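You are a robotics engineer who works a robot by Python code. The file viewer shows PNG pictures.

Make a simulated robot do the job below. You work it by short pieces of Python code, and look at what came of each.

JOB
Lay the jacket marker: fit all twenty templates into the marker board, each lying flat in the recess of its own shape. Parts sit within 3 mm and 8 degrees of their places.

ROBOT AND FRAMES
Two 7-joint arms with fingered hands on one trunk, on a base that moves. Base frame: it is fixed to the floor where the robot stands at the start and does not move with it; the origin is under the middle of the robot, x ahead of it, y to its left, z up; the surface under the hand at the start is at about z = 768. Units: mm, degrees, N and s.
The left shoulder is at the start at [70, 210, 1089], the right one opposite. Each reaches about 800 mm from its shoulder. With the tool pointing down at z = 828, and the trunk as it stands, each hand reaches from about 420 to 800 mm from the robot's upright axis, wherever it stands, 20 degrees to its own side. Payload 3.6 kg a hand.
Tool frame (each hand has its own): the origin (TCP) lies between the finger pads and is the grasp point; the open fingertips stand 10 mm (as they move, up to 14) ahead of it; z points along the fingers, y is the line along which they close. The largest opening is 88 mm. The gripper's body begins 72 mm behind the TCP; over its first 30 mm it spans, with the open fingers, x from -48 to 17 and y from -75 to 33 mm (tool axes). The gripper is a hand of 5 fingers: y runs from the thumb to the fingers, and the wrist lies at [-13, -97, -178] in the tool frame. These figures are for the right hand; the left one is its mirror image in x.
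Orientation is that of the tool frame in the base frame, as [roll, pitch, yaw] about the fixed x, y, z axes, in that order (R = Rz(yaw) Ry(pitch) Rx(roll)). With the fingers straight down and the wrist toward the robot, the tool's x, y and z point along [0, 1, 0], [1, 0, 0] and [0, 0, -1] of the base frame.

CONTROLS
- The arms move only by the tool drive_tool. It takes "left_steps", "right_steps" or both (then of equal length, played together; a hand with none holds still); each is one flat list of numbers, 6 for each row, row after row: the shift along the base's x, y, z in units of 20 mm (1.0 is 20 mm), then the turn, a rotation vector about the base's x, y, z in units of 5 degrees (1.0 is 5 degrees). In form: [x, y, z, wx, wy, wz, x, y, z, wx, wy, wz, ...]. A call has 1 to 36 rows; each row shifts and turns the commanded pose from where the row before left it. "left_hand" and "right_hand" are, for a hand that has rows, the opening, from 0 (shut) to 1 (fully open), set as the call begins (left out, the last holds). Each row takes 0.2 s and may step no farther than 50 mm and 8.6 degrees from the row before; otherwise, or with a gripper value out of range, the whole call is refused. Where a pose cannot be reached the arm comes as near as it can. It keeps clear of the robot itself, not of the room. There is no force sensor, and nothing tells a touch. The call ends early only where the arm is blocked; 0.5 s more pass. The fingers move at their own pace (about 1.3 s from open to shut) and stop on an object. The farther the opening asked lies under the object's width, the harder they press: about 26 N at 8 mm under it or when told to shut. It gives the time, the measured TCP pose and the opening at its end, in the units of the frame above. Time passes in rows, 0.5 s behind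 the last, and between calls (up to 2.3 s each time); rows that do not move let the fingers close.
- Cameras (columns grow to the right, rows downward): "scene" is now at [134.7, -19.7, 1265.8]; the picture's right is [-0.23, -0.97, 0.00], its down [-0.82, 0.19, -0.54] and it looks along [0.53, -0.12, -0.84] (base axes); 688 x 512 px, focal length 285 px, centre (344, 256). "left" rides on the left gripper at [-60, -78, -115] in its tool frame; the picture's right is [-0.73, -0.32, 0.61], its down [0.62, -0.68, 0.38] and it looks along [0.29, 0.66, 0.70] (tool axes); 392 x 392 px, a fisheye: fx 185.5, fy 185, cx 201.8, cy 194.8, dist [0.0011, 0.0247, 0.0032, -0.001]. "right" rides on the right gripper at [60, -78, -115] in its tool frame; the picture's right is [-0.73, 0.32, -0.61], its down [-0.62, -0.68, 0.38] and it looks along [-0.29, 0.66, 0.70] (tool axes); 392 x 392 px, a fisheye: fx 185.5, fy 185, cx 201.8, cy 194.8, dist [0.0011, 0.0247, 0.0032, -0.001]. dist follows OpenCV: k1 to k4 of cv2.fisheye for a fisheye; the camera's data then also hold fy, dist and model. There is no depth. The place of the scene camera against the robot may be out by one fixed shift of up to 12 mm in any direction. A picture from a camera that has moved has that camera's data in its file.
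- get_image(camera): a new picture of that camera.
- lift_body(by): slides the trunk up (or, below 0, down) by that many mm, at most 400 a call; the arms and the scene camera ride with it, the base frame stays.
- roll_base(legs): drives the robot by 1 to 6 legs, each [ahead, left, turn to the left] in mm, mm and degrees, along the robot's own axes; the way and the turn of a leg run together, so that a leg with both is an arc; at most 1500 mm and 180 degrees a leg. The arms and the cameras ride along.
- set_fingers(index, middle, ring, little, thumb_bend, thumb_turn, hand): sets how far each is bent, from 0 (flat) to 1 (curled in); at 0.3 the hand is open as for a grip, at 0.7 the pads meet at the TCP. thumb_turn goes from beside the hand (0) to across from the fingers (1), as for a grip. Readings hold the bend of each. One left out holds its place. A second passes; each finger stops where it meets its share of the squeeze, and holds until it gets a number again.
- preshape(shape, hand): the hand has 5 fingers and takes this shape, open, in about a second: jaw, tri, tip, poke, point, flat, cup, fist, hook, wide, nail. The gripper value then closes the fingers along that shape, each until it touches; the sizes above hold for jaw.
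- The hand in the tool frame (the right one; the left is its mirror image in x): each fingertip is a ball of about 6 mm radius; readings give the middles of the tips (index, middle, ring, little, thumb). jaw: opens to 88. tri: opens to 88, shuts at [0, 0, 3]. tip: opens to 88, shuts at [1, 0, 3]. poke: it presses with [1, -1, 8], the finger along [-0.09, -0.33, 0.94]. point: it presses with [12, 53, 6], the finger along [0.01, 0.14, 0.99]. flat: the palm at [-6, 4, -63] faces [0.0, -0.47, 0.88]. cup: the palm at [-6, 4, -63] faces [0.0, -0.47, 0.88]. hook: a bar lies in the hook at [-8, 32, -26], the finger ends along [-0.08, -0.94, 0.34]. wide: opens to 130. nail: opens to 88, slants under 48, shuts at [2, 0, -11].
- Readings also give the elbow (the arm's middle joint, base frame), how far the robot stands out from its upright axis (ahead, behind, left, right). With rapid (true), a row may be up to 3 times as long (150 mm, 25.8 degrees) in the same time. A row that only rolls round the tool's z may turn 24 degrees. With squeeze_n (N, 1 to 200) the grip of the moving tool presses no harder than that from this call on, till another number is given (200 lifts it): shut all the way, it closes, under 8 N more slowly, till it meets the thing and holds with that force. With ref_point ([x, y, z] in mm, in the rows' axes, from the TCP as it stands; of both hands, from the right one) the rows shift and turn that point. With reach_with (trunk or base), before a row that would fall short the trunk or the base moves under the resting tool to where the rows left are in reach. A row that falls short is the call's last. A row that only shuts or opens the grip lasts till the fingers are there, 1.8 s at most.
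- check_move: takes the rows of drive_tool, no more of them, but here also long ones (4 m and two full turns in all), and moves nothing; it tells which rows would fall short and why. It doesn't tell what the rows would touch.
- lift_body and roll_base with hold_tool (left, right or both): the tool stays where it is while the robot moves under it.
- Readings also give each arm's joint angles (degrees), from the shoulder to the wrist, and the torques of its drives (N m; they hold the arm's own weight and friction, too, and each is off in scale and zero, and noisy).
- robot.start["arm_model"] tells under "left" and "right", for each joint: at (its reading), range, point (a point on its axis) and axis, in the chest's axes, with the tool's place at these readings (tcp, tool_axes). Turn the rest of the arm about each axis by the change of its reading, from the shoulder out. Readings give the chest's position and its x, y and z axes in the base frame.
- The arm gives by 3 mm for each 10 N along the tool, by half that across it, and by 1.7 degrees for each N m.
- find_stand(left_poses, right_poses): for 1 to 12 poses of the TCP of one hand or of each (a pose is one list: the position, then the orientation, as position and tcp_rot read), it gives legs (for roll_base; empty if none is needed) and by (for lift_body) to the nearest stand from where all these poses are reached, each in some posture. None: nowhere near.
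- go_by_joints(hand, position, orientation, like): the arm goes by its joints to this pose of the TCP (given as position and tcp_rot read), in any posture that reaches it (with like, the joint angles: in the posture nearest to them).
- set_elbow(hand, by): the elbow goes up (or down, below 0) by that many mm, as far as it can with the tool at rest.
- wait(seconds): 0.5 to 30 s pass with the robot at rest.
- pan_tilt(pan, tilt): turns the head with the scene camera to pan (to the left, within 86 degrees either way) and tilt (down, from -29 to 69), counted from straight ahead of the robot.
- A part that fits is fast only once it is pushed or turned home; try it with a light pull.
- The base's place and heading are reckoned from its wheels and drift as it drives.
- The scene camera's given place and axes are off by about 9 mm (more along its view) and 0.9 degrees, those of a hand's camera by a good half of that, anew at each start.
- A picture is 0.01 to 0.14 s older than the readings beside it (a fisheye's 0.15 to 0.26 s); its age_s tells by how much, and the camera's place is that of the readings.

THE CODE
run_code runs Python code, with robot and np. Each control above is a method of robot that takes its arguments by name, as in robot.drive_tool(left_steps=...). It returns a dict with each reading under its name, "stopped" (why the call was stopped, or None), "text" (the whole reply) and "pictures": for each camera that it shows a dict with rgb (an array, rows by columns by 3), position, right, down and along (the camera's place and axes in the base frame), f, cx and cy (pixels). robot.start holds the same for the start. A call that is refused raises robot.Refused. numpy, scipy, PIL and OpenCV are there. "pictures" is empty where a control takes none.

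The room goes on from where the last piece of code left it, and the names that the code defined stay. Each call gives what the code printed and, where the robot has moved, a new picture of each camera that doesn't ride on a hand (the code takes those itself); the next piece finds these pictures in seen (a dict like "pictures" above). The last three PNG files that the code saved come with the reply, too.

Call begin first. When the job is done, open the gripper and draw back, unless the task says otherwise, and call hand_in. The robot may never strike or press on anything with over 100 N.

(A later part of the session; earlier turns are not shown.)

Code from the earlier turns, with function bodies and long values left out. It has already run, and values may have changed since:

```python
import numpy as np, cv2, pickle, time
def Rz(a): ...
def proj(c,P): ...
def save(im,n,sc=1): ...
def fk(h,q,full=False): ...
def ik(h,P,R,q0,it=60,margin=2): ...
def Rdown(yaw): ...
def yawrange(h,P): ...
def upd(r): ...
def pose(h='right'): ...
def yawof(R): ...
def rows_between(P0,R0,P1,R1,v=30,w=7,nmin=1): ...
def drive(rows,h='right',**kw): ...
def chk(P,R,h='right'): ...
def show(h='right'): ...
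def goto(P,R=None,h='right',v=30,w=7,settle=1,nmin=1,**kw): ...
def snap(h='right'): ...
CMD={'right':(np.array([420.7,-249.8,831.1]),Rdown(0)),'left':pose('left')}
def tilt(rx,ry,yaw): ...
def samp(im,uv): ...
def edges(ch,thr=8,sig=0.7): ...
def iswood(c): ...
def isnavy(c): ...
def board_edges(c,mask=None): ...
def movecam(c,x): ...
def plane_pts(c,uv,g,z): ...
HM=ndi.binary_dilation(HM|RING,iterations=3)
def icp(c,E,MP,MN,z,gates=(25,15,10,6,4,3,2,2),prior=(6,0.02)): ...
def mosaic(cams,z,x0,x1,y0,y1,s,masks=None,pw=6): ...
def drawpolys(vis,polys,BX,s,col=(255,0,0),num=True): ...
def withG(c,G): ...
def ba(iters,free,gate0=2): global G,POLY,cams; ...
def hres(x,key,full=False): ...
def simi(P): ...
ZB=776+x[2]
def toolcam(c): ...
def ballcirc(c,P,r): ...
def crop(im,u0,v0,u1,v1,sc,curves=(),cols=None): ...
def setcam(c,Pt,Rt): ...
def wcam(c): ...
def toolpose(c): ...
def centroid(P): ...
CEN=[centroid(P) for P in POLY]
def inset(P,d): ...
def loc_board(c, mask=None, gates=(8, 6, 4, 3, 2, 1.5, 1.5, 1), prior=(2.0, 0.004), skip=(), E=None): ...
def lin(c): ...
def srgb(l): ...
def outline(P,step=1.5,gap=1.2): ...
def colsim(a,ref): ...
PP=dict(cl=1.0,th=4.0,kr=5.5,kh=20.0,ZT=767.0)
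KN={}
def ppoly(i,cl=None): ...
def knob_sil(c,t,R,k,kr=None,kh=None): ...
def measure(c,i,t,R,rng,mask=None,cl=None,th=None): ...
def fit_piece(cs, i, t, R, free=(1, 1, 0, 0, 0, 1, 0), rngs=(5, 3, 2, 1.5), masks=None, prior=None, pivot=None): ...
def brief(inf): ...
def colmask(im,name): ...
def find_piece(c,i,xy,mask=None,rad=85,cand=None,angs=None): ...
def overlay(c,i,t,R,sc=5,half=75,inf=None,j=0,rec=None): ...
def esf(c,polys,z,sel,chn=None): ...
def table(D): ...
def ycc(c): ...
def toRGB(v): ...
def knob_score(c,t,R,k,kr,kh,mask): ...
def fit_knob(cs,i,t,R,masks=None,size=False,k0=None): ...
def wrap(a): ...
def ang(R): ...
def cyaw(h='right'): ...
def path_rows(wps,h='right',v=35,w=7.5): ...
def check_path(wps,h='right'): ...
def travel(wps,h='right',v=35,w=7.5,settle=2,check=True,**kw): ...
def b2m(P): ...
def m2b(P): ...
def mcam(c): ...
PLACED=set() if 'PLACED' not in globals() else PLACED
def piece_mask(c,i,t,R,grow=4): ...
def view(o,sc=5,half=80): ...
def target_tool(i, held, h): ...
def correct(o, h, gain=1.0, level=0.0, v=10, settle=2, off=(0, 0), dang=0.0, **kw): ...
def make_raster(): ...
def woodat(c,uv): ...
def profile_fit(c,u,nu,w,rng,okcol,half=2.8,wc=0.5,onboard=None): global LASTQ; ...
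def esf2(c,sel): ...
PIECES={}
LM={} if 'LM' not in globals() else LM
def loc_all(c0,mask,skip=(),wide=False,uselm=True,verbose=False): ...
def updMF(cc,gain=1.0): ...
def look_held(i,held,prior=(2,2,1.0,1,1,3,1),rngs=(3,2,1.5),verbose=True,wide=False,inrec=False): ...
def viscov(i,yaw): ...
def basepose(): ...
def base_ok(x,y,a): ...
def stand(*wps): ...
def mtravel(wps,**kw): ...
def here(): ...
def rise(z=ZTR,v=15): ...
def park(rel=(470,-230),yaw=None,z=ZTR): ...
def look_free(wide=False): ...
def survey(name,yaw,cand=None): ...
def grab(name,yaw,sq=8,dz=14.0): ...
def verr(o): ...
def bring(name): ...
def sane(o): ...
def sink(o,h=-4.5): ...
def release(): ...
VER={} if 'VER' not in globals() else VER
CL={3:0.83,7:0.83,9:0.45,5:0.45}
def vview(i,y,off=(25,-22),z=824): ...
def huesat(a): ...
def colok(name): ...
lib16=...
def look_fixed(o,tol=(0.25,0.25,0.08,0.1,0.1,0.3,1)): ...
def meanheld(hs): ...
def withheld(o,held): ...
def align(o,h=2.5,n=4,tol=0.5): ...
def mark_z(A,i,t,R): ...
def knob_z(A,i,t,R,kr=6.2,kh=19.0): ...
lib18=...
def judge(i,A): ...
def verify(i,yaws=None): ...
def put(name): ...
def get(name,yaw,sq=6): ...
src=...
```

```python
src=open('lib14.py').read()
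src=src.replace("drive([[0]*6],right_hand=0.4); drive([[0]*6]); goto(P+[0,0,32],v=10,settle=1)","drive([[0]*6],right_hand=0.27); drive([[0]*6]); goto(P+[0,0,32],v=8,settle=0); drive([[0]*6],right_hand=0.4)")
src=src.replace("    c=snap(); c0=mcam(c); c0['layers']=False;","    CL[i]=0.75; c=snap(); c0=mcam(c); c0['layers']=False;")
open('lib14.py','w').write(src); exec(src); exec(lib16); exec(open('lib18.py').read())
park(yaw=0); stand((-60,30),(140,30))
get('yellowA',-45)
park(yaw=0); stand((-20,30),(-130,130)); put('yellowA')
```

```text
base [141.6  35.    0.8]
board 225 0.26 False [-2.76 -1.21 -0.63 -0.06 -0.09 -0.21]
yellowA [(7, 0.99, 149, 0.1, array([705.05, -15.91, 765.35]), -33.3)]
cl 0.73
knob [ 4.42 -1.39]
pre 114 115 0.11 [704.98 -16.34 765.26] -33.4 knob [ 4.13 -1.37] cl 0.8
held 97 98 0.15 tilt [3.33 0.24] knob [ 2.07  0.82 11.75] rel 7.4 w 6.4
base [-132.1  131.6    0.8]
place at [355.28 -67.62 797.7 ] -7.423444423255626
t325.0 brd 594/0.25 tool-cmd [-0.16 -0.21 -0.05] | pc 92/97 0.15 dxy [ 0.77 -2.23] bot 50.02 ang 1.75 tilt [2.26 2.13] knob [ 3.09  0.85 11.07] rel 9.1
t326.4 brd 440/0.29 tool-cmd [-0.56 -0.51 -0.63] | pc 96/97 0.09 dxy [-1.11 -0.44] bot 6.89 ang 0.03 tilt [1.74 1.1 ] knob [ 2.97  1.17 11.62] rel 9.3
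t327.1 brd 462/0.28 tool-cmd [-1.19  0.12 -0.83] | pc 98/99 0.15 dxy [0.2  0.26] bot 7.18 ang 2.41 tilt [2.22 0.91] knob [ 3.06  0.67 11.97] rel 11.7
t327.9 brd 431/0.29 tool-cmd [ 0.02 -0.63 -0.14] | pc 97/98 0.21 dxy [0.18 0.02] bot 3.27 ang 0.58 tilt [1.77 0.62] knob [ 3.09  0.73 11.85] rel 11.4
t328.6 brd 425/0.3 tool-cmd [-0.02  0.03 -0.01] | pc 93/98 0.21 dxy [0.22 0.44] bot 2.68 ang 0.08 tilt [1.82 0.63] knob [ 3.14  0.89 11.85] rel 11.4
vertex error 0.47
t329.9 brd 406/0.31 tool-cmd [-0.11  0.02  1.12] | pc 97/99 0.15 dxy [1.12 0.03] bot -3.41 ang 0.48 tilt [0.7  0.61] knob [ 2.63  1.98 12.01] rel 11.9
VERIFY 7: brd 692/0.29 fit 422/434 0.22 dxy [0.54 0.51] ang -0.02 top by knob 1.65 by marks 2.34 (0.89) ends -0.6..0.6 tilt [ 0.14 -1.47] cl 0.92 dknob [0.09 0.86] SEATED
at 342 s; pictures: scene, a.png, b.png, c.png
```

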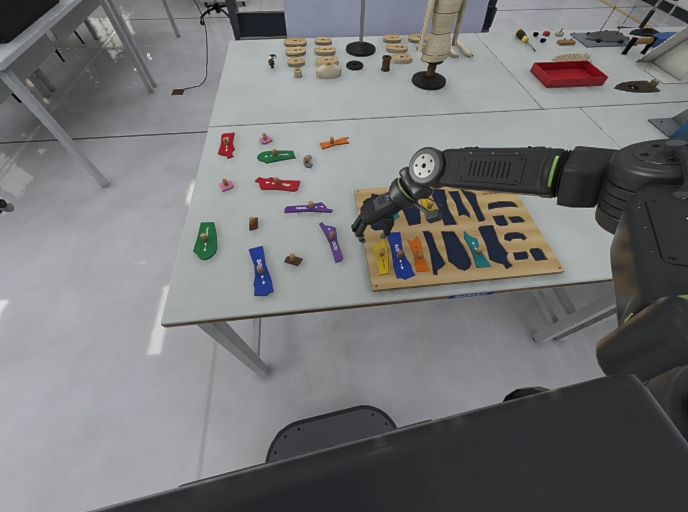

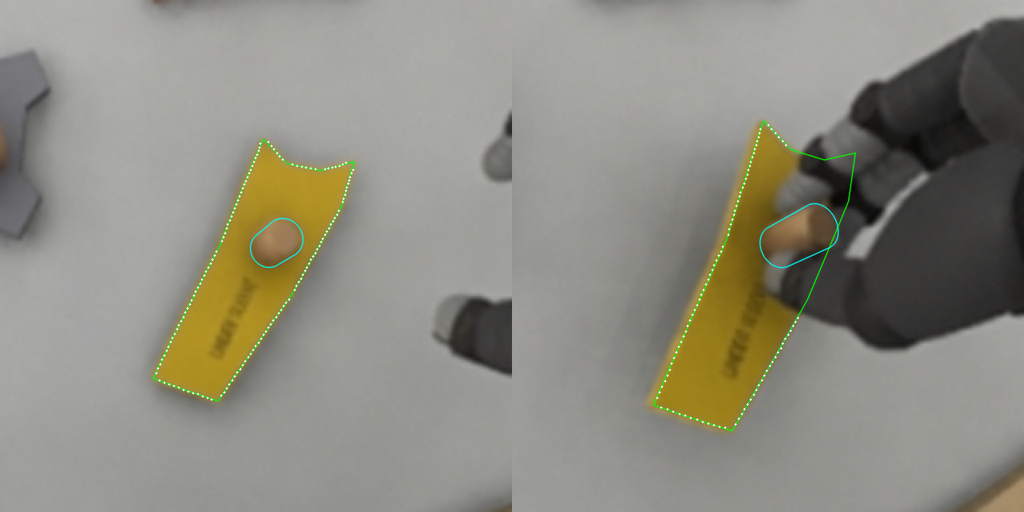

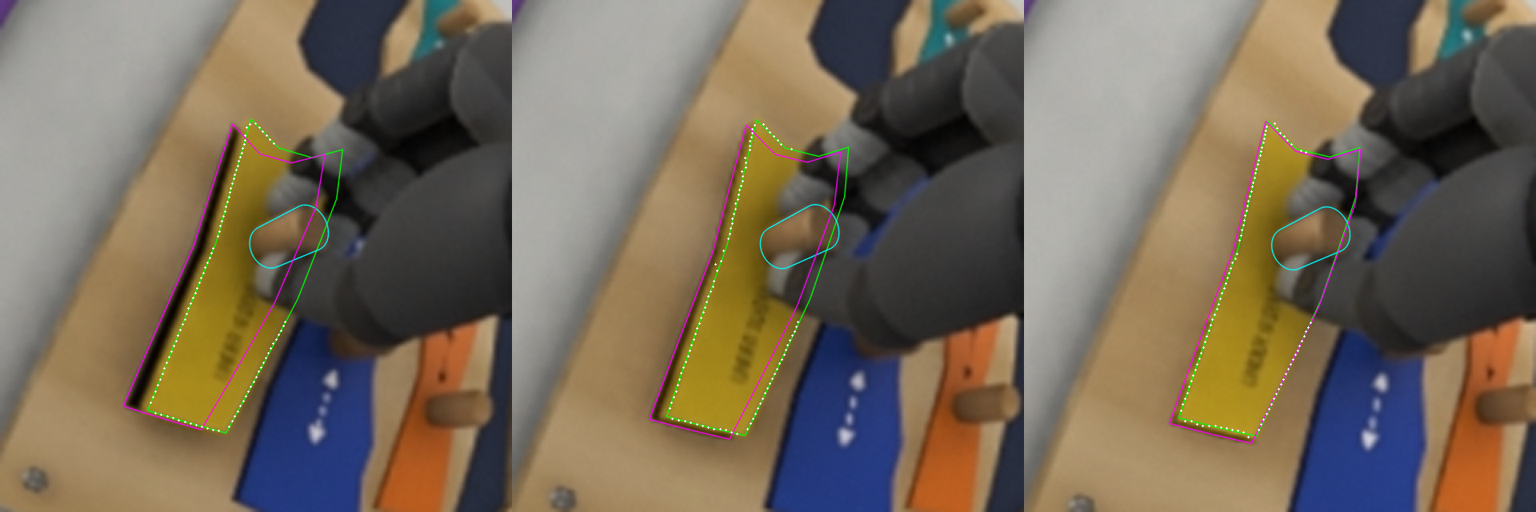

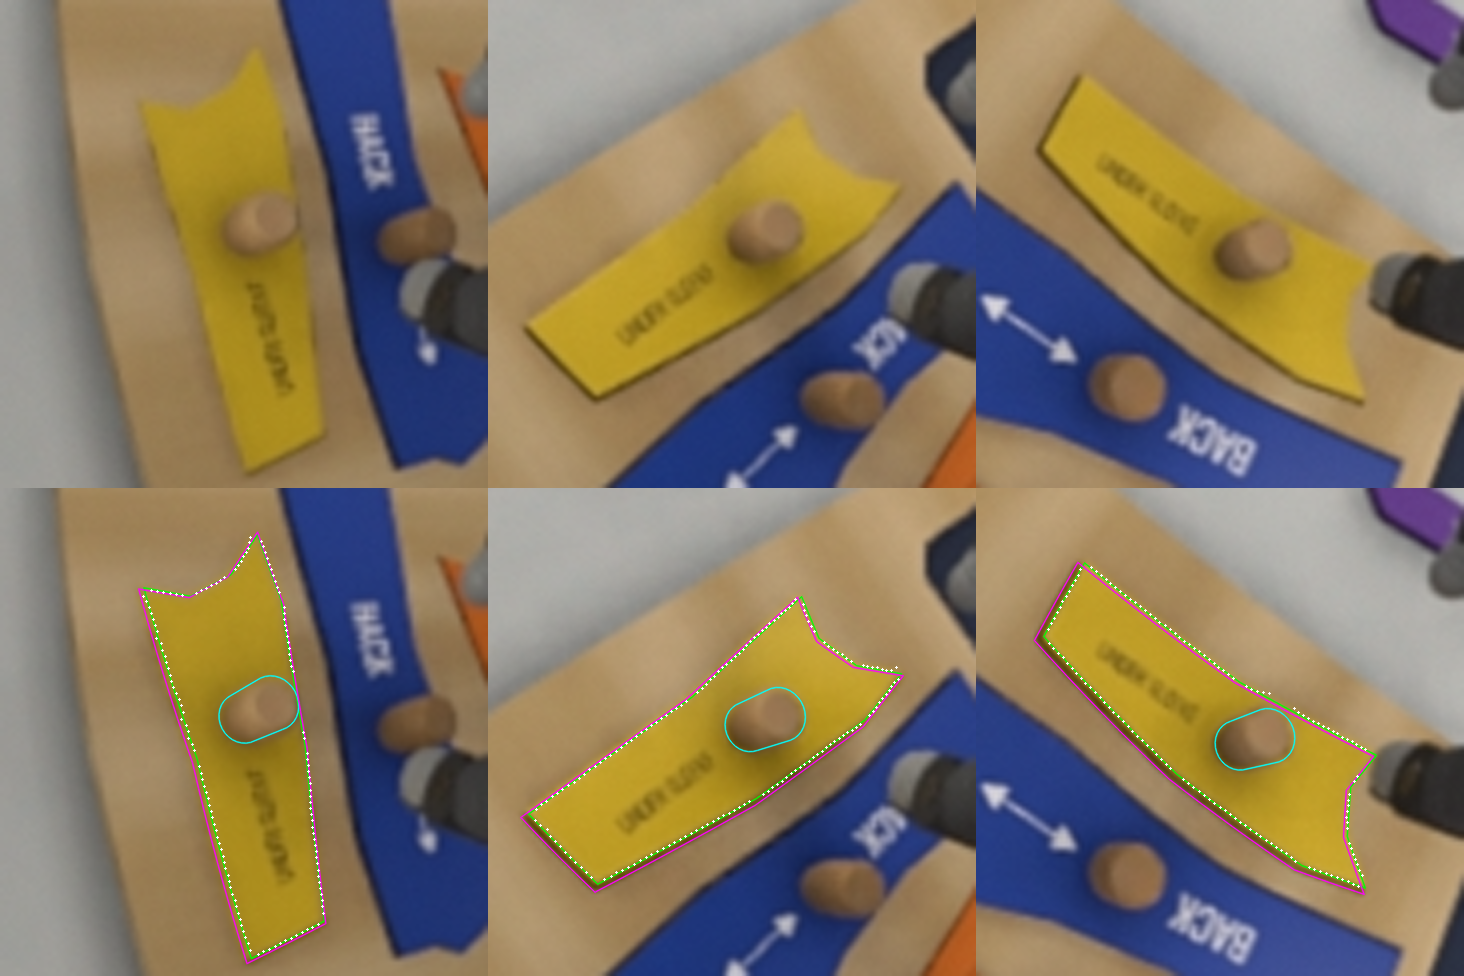

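```python
park(yaw=40); stand((-60,30),(140,35))
get('redB',60)
park(yaw=0); stand((0,30),(-10,110)); put('redB')
```

```text
base [140.6  41.    0.1]
board 0 9 False [0. 0. 0. 0. 0. 0.]
redB [(0, 1.0, 204, 0.15, array([669.32, 160.76, 765.59]), 75.1), (13, 0.37, 202, 0.3, array([668.85, 160.53, 765.31]), -103.7)]
cl 0.4
knob [ 1.03 -0.13]
pre 169 169 0.15 [668.62 161.22 765.46] 74.9 knob [1.22 0.01] cl 0.47
held 146 149 0.22 tilt [0.67 1.31] knob [-0.36  1.59 12.08] rel 17.1 w 5.2
base [-10.3 113.7  -0.2]
place at [495.06 -85.99 798.13] -17.103008757408254
t369.2 brd 813/0.24 tool-cmd [-1.06  0.27 -0.51] | pc 144/148 0.26 dxy [-2.15  2.06] bot 48.17 ang -2.39 tilt [-0.02  1.27] knob [ 0.51  1.88 12.08] rel 14.4
t370.6 brd 659/0.28 tool-cmd [-0.19  0.4  -1.1 ] | pc 132/148 0.16 dxy [ 0.19 -0.13] bot 7.15 ang 1.46 tilt [0.32 1.39] knob [ 0.24  1.77 12.17] rel 15.8
t371.2 brd 623/0.28 tool-cmd [-0.28  0.6  -1.5 ] | pc 105/149 0.17 dxy [0.07 1.02] bot 6.71 ang 0.62 tilt [0.18 1.83] knob [ 0.38  1.61 12.31] rel 16.3
t371.9 brd 615/0.28 tool-cmd [-0.47 -0.39 -1.38] | pc 113/148 0.17 dxy [-0.82 -0.68] bot 2.62 ang -0.07 tilt [0.36 1.79] knob [ 0.3   1.79 12.27] rel 16.1
t372.6 brd 642/0.3 tool-cmd [-0.41 -0.8  -1.88] | pc 99/148 0.18 dxy [-0.13 -0.42] bot 1.86 ang -0.05 tilt [0.33 1.8 ] knob [ 0.39  1.71 12.27] rel 16.2
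t373.3 brd 622/0.32 tool-cmd [-0.24 -0.26 -2.2 ] | pc 142/148 0.22 dxy [-0.11  0.21] bot 2.12 ang -0.19 tilt [0.36 1.85] knob [ 0.37  1.71 12.26] rel 16.1
vertex error 0.34
t374.6 brd 580/0.3 tool-cmd [-0.76  0.12 -0.99] | pc 146/149 0.17 dxy [-0.27 -0.49] bot -3.22 ang 0.23 tilt [0.12 1.25] knob [ 0.05  2.43 12.23] rel 16.5
VERIFY 0: brd 588/0.24 fit 546/587 0.26 dxy [-0.42  0.26] ang 0.30 top by knob 3.18 by marks 2.37 (0.90) ends -0.4..0.3 tilt [ 0.14 -0.47] cl 0.89 dknob [-1.29  0.69] SEATED
at 387 s; pictures: scene, a.png, b.png, c.png
```

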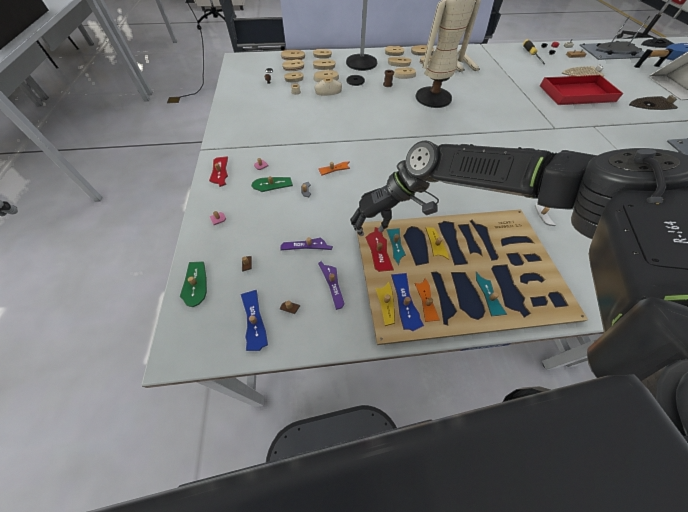

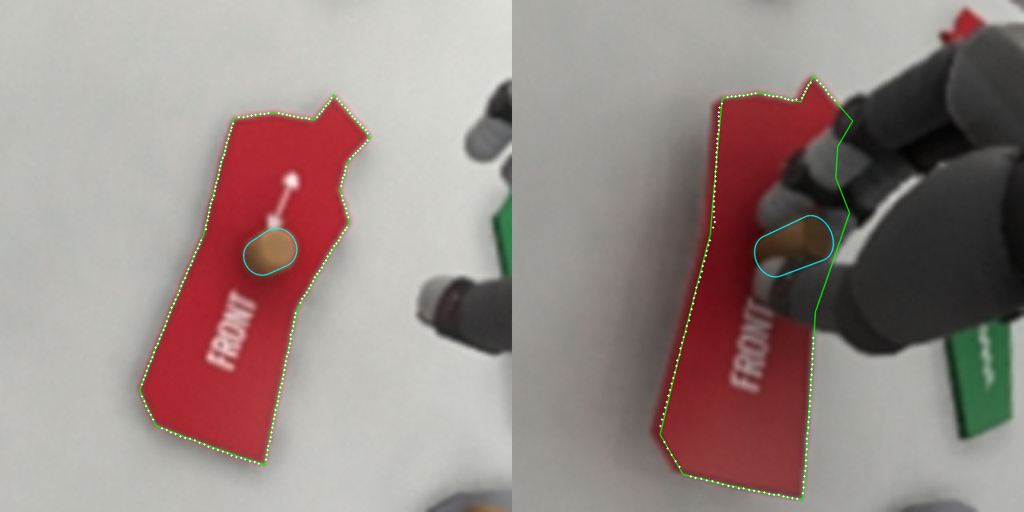

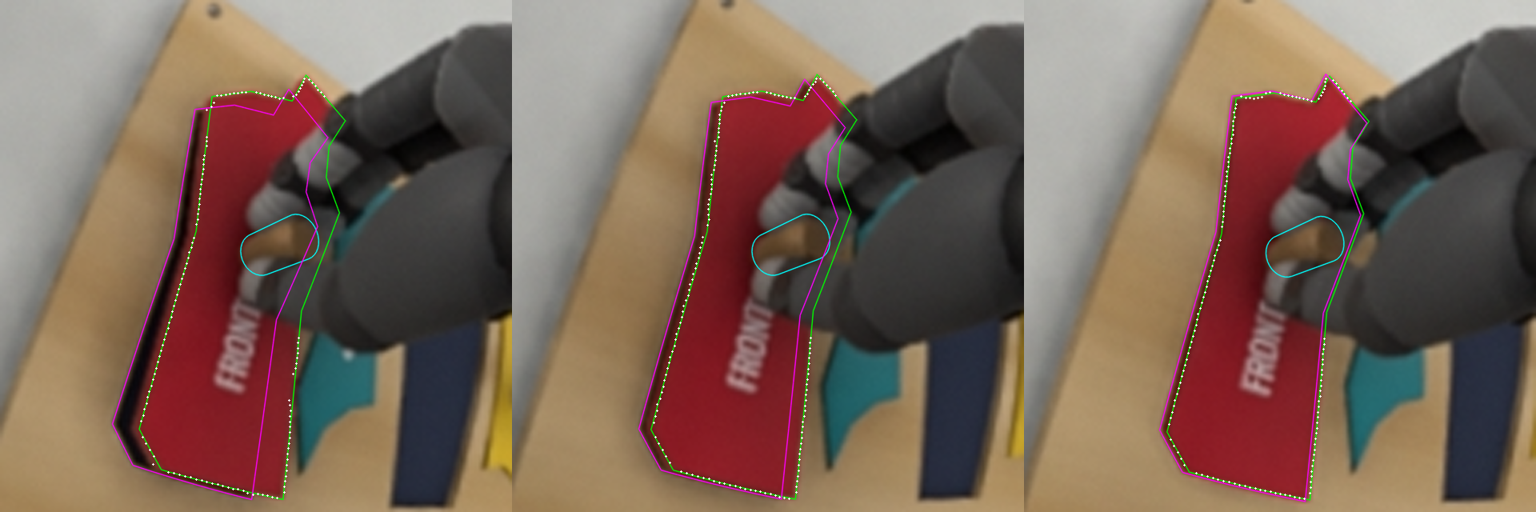

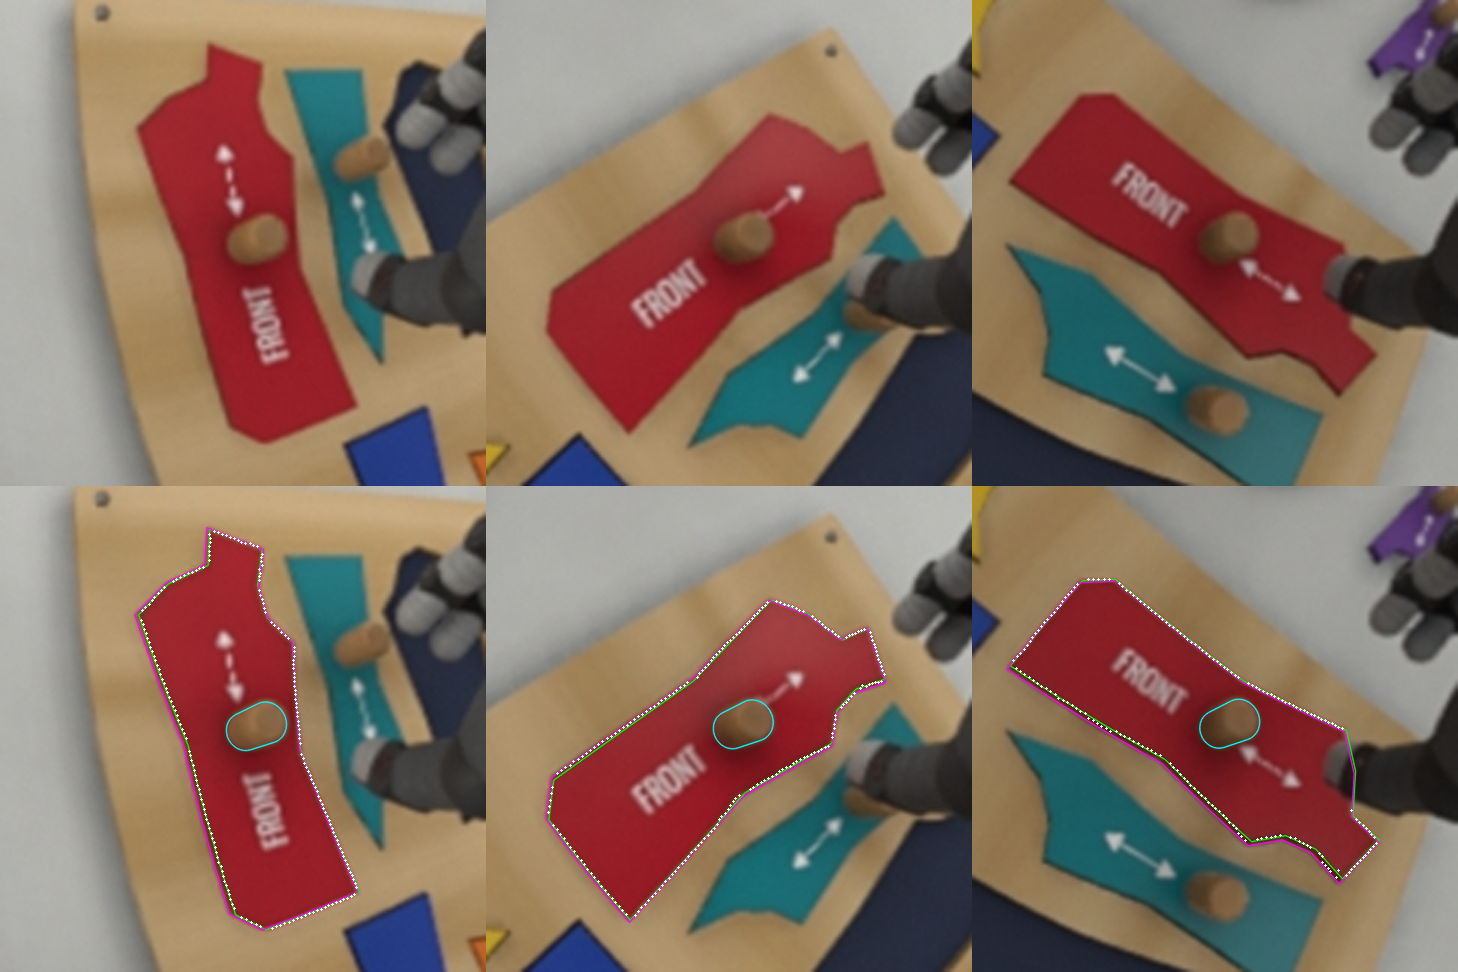

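```python
park(yaw=30); stand((0,0),(150,0,20))
get('greenA',62); show()
```

```text
base [155.8   1.   19.8]
board 0 9 False [0. 0. 0. 0. 0. 0.]
greenA [(2, 1.0, 182, 0.13, array([795.96, 159.22, 765.46]), 94.8), (11, 0.54, 181, 0.34, array([797.32, 159.58, 765.34]), -90.6)]
cl 0.24
knob [ 1.01 -0.59]
pre 156 156 0.19 [795.92 159.12 764.82] 94.8 knob [ 0.71 -0.47] cl 0.62
held 127 136 0.25 tilt [ 3.25 -0.79] knob [-0.43  0.05 11.1 ] rel 28.8 w 6.5
right [800.3 156.7 801.7] [179.9, 0.1, 151.9] w 6.5 q [74.4, 18.6, -100.9, 53.0, 93.6, -31.6, -9.9] chest [158.4, -0.9, 1174.1] base [160.1, -1.5, 19.8] t 404.0
at 404 s; pictures: scene, a.png
```

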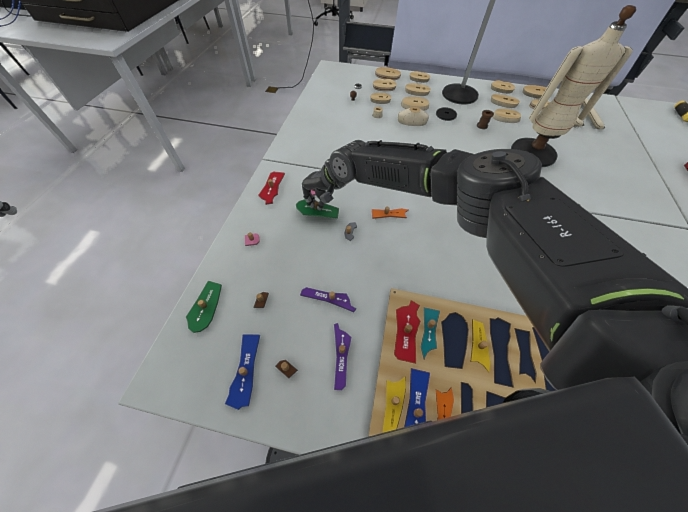

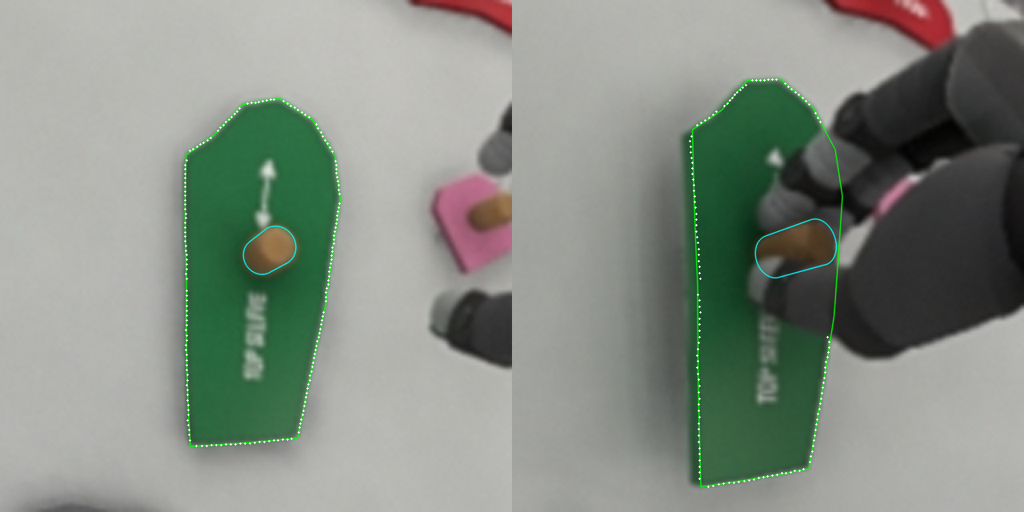

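```python
park(yaw=0); stand((0,10,0)); put('greenA')
```

```text
base [-5.7 11.1  0.2]
place at [ 492.52 -185.91  797.16] -28.76107670963121
t412.9 brd 1252/0.27 tool-cmd [ 0.29  0.39 -0.01] | pc 95/135 0.16 dxy [-2.48  4.59] bot 47.82 ang -0.10 tilt [-0.64  0.62] knob [-0.02 -0.76 13.23] rel 28.9
t414.2 brd 1041/0.25 tool-cmd [-1.24  0.02  0.37] | pc 119/135 0.21 dxy [ 0.29 -2.18] bot 9.71 ang -0.39 tilt [ 0.72 -1.15] knob [-0.95  0.25 12.26] rel 28.6
t414.9 brd 997/0.24 tool-cmd [ 0.41  0.08 -0.36] | pc 121/136 0.17 dxy [0.57 0.22] bot 7.68 ang 0.38 tilt [ 0.83 -0.84] knob [-0.41 -0.03 11.38] rel 29.0
t415.7 brd 972/0.24 tool-cmd [ 0.32  0.38 -0.71] | pc 128/135 0.2 dxy [0.14 0.56] bot 2.10 ang 0.42 tilt [ 0.83 -0.96] knob [-0.66  0.12 11.64] rel 29.0
t416.4 brd 976/0.22 tool-cmd [ 0.47  0.41 -1.  ] | pc 127/135 0.19 dxy [0.71 0.93] bot 1.99 ang -0.24 tilt [ 0.89 -0.92] knob [-0.66  0.32 11.67] rel 28.8
t417.1 brd 974/0.24 tool-cmd [ 0.32  0.95 -0.25] | pc 67/135 0.35 dxy [-0.28  0.13] bot 3.26 ang -0.87 tilt [ 0.78 -0.91] knob [-0.35 -0.08 11.7 ] rel 28.2
Traceback (most recent call last):
  File "code55", line 2, in <module>
    park(yaw=0); stand((0,10,0)); put('greenA')
                                  ~~~^^^^^^^^^^
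RuntimeError: poor fit while holding
at 417 s; pictures: scene, err.png
```

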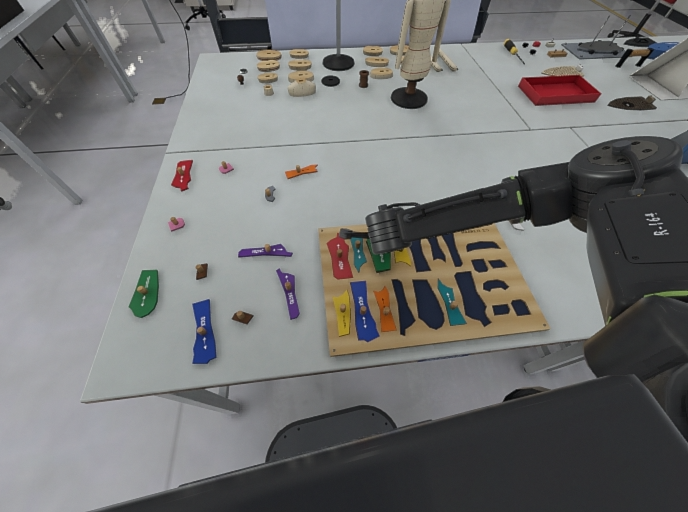

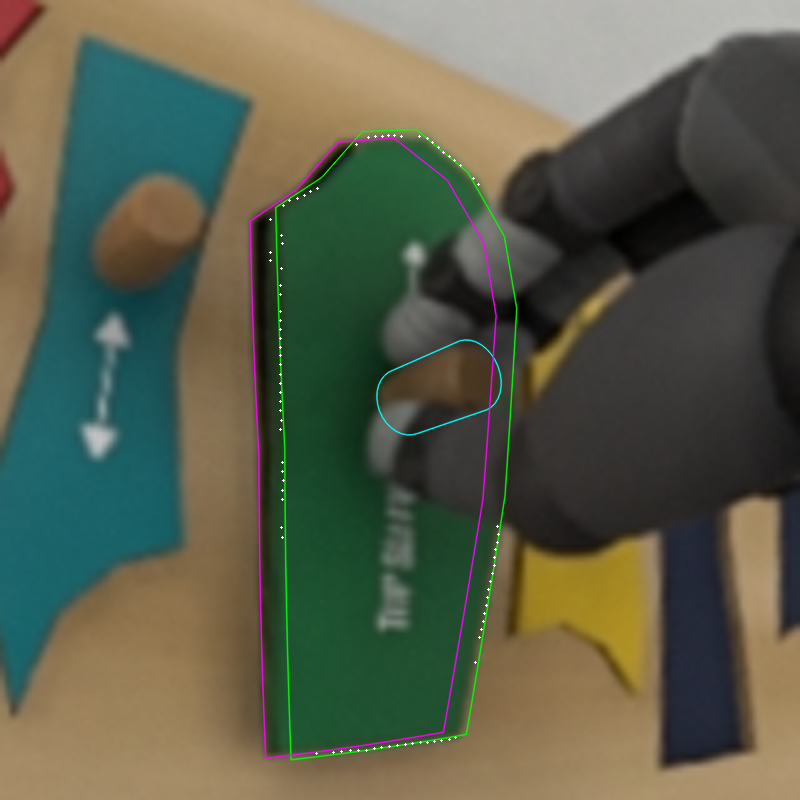

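```python
src=open('lib16.py').read()
src=src.replace("def look_fixed(o,tol=(0.25,0.25,0.08,0.1,0.1,0.3,1)):\n    return look_held(o['i'],o['held'],prior=tol,rngs=(1.5,))","def look_fixed(o,tol=(0.35,0.35,0.1,0.25,0.25,2.0,1)):\n    return look_held(o['i'],o['held'],prior=tol,rngs=(3,1.5,1.5))")
src=src.replace("tol=0.5)","tol=0.65)").replace("o=look_fixed(withheld(o,H)); sane(o)","o=look_fixed(o); sane(o)").replace("o=withheld(o,meanheld(hs+hs[-1:])); H=o['held']","H=meanheld(hs+hs[-1:]); da=ang(H[1]@hs[-1][1].T); o=withheld(o,((H[0]+hs[-1][0])/2,Rz(-da)@H[1]))")
open('lib16.py','w').write(src); exec(src)
src=open('lib18.py').read()
src=src.replace("def put(name):\n    o=bring(name);","def put(name,o=None):\n    o=o or bring(name);")
open('lib18.py','w').write(src); exec(src)
goto(CMD['right'][0]+[0,0,5],settle=2)
o=look_held(2,PIECES['greenA']['held']); put('greenA',o)
```

```text
t417.8 brd 1007/0.26 tool-cmd [ 0.62  1.07 -1.  ] | pc 131/136 0.17 dxy [0.48 0.39] bot 7.30 ang -2.25 tilt [ 1.03 -0.48] knob [-0.4  -0.11 11.88] rel 26.8
t418.7 brd 1029/0.24 tool-cmd [ 0.61  1.12 -0.21] | pc 117/136 0.17 dxy [-0.46 -0.02] bot 8.63 ang -0.07 tilt [ 1.31 -0.12] knob [-0.31 -0.17 11.71] rel 26.7
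t419.4 brd 961/0.26 tool-cmd [0.06 0.57 0.58] | pc 130/135 0.26 dxy [-1.06 -0.95] bot 3.49 ang -0.11 tilt [ 1.78 -0.05] knob [-0.99 -0.43 11.77] rel 26.8
t420.4 brd 955/0.25 tool-cmd [-0.32  1.01 -0.71] | pc 130/135 0.22 dxy [-0.42 -0.24] bot 1.13 ang -0.09 tilt [2.13 0.08] knob [-1.06 -0.36 11.78] rel 26.7
t421.2 brd 984/0.25 tool-cmd [-0.51  1.21 -1.29] | pc 130/136 0.21 dxy [ 0.03 -0.08] bot 1.87 ang 1.17 tilt [2.39 0.23] knob [-1.16 -0.4  11.76] rel 28.0
t422.3 brd 969/0.22 tool-cmd [-0.16  0.69 -1.4 ] | pc 132/135 0.26 dxy [ 0.64 -0.47] bot 2.29 ang 0.99 tilt [2.75 0.07] knob [-1.36 -0.23 11.77] rel 28.3
vertex error 1.62
t423.6 brd 916/0.22 tool-cmd [0.26 1.1  0.35] | pc 126/134 0.15 dxy [ 0.85 -0.49] bot -3.07 ang -0.14 tilt [-0.12 -0.01] knob [-1.85  0.84 11.9 ] rel 27.7
VERIFY 2: brd 975/0.28 fit 505/518 0.2 dxy [0.47 0.33] ang -0.10 top by knob 3.48 by marks 2.68 (0.92) ends -0.7..0.6 tilt [ 0.07 -1.19] cl 1.08 dknob [-1.09  0.99] SEATED
at 435 s; pictures: scene, b.png, c.png
```

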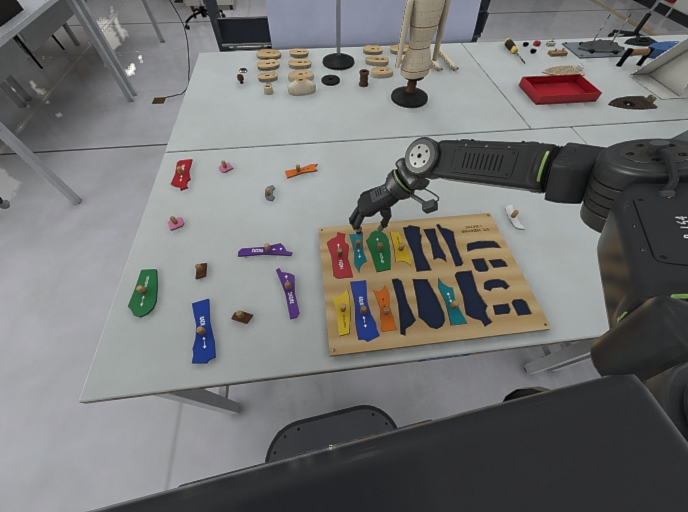

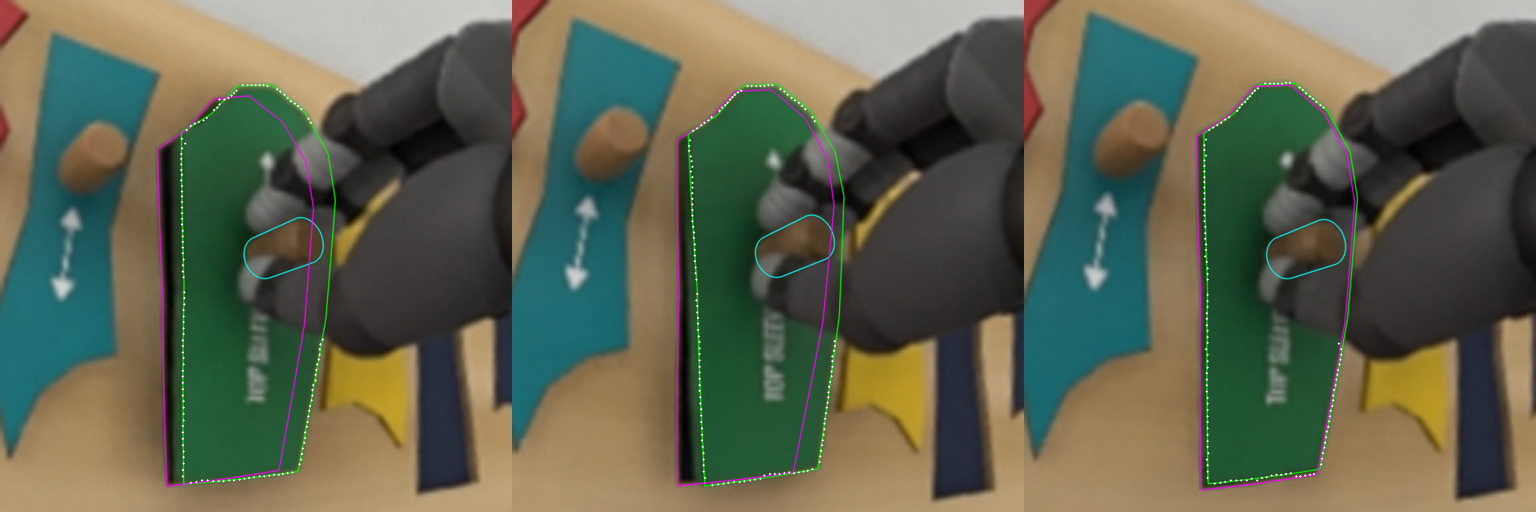

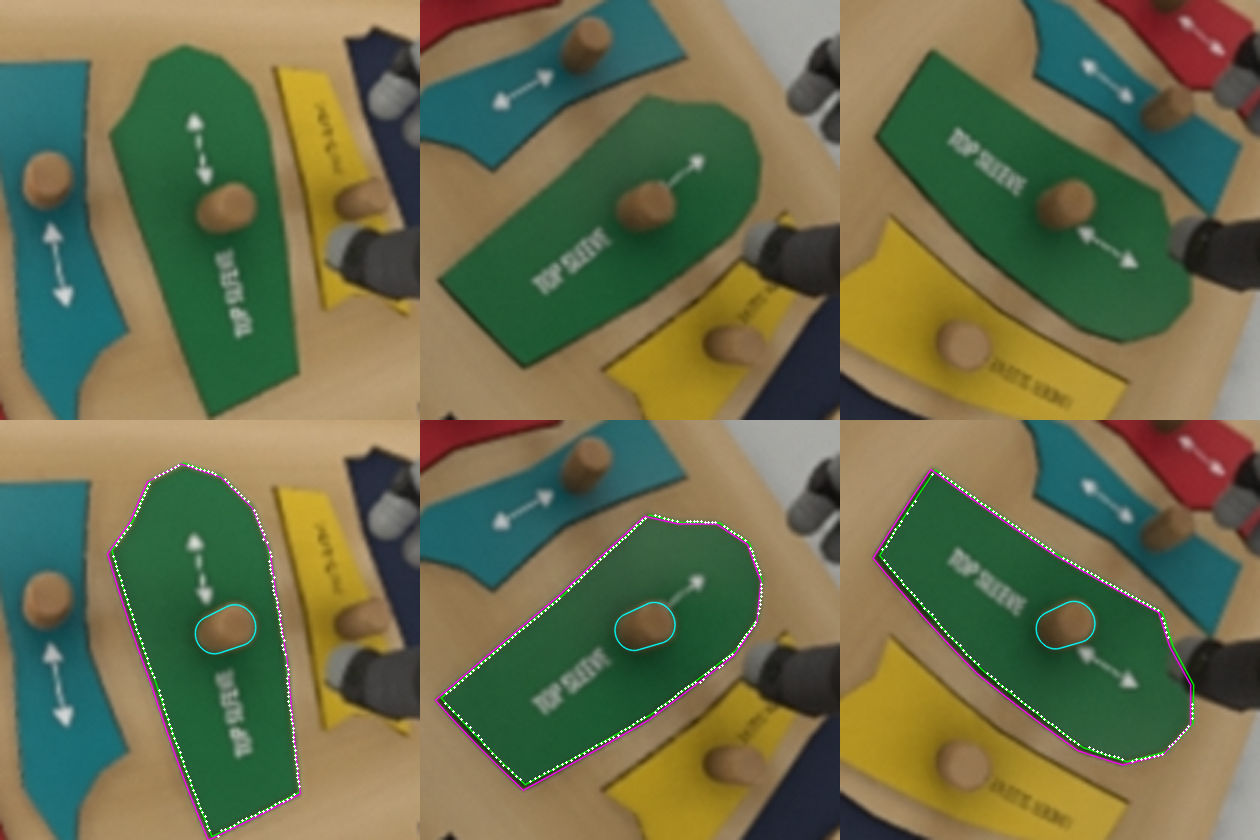

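```python
park(yaw=40); stand((0,270))
get('purpleA',78)
park(yaw=0); stand((-140,30)); put('purpleA')
```

```text
base [  2.7 271.8  -0.3]
board 0 9 False [0. 0. 0. 0. 0. 0.]
purpleA [(10, 0.97, 182, 0.14, array([553.34,  93.6 , 765.47]), 88.2), (6, 0.66, 182, 0.22, array([556.27,  93.74, 765.3 ]), -89.9)]
cl 0.39
knob [-6.45 -0.76]
pre 138 140 0.12 [552.99  93.1  765.35] 88.3 knob [-6.96 -1.  ] cl 0.47
held 118 126 0.2 tilt [-0.27  0.35] knob [-0.81 -0.65 12.35] rel 10.9 w 3.0
base [-142.4   27.    -0.7]
place at [ 334.85 -194.54  798.49] -10.904567089499004
t457.0 brd 954/0.3 tool-cmd [ 0.06 -0.41 -0.02] | pc 61/130 0.3 dxy [-0.36 -0.75] bot 48.77 ang 1.99 tilt [1.17 1.65] knob [ 1.31 -2.   11.85] rel 12.4
t458.4 brd 1400/0.27 tool-cmd [-0.44 -1.01 -0.21] | pc 83/131 0.35 dxy [-0.04 -0.99] bot 11.07 ang 1.10 tilt [0.29 3.15] knob [ 2.06 -1.79  9.04] rel 13.3
t459.0 brd 1158/0.35 tool-cmd [ 0.24 -0.73  0.16] | pc 99/129 0.28 dxy [ 0.89 -0.84] bot 7.86 ang -1.14 tilt [0.16 0.85] knob [ 1.03 -1.37  9.03] rel 12.1
t459.7 brd 1292/0.26 tool-cmd [ 0.26 -0.74  0.35] | pc 83/129 0.32 dxy [0.98 0.6 ] bot 2.88 ang -1.60 tilt [-0.11  0.7 ] knob [ 1.72 -0.82  9.05] rel 11.0
t460.7 brd 1232/0.29 tool-cmd [-0.07 -0.51 -0.54] | pc 80/129 0.29 dxy [-0.68  0.66] bot 1.38 ang -1.01 tilt [0.2  0.78] knob [ 2.31 -1.87  9.11] rel 10.5
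t461.4 brd 1275/0.27 tool-cmd [-0.08 -0.42 -1.02] | pc 66/130 0.29 dxy [-0.75  0.6 ] bot 1.79 ang -0.53 tilt [0.54 0.8 ] knob [ 2.39 -2.33  9.14] rel 10.4
t462.1 brd 1314/0.29 tool-cmd [ 0.54 -0.12 -1.14] | pc 68/130 0.25 dxy [-0.65  0.5 ] bot 2.19 ang -0.30 tilt [0.68 0.7 ] knob [ 2.62 -2.37  9.17] rel 10.2
vertex error 1.01
t463.4 brd 1285/0.3 tool-cmd [-0.04  0.01  1.55] | pc 106/127 0.32 dxy [ 0.4  -0.39] bot -1.37 ang -0.35 tilt [ 0.52 -1.09] knob [ 0.86 -1.34  8.99] rel 10.0
NOT DOWN, still holding
at 463 s; pictures: scene, a.png, b.png
```

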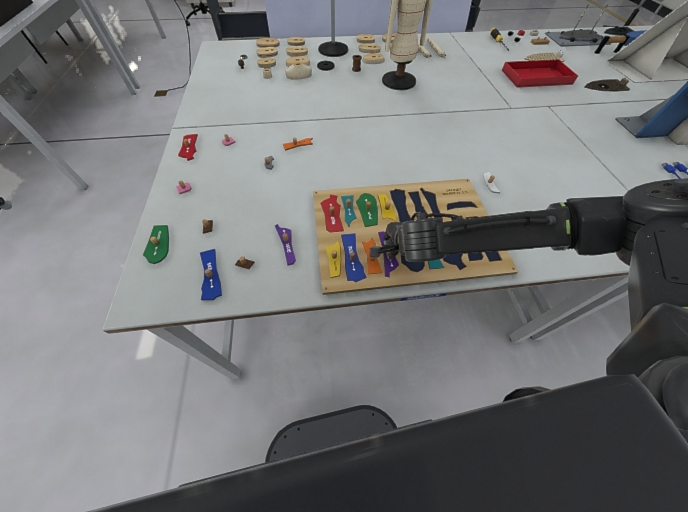

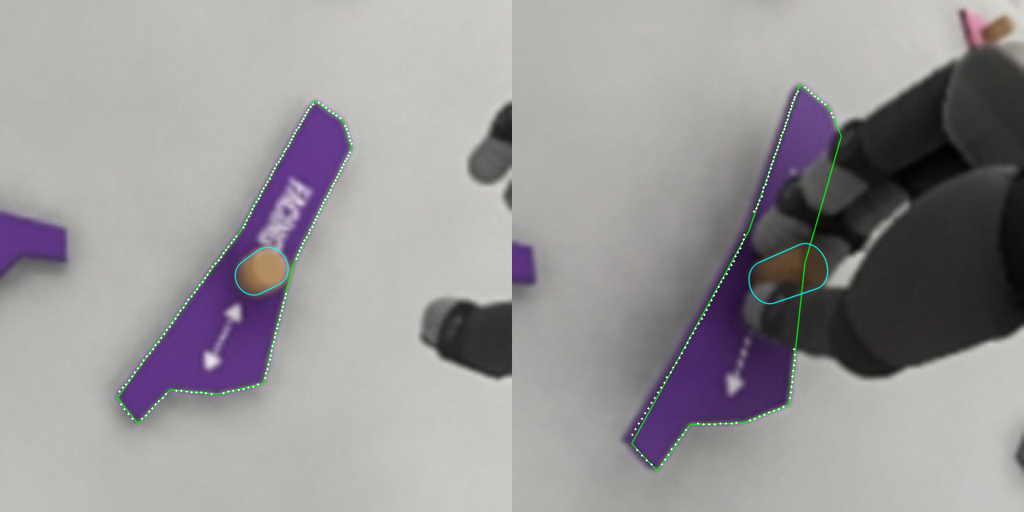

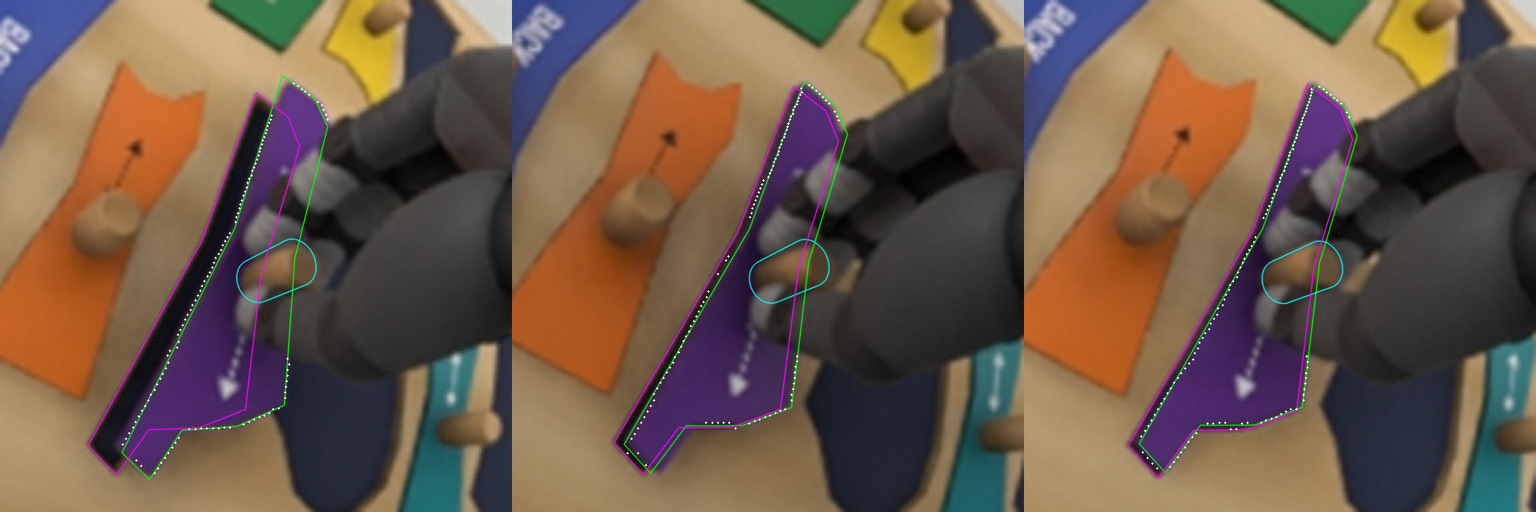

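```python
u=proj(o['c'],o['t']).astype(int); save(crop(o['c']['rgb'],u[0]-70,u[1]-75,u[0]+60,u[1]+75,6),'b.png')
release(); ok,im=verify(10); save(im,'c.png')
```

```text
VERIFY 10: brd 1266/0.27 fit 463/499 0.22 dxy [ 0.56 -0.38] ang 0.03 top by knob 3.62 by marks 2.44 (0.93) ends -0.6..0.8 tilt [0.37 1.91] cl 1.02 dknob [-1.09 -0.1 ] SEATED
at 476 s; pictures: scene, b.png, c.png
```

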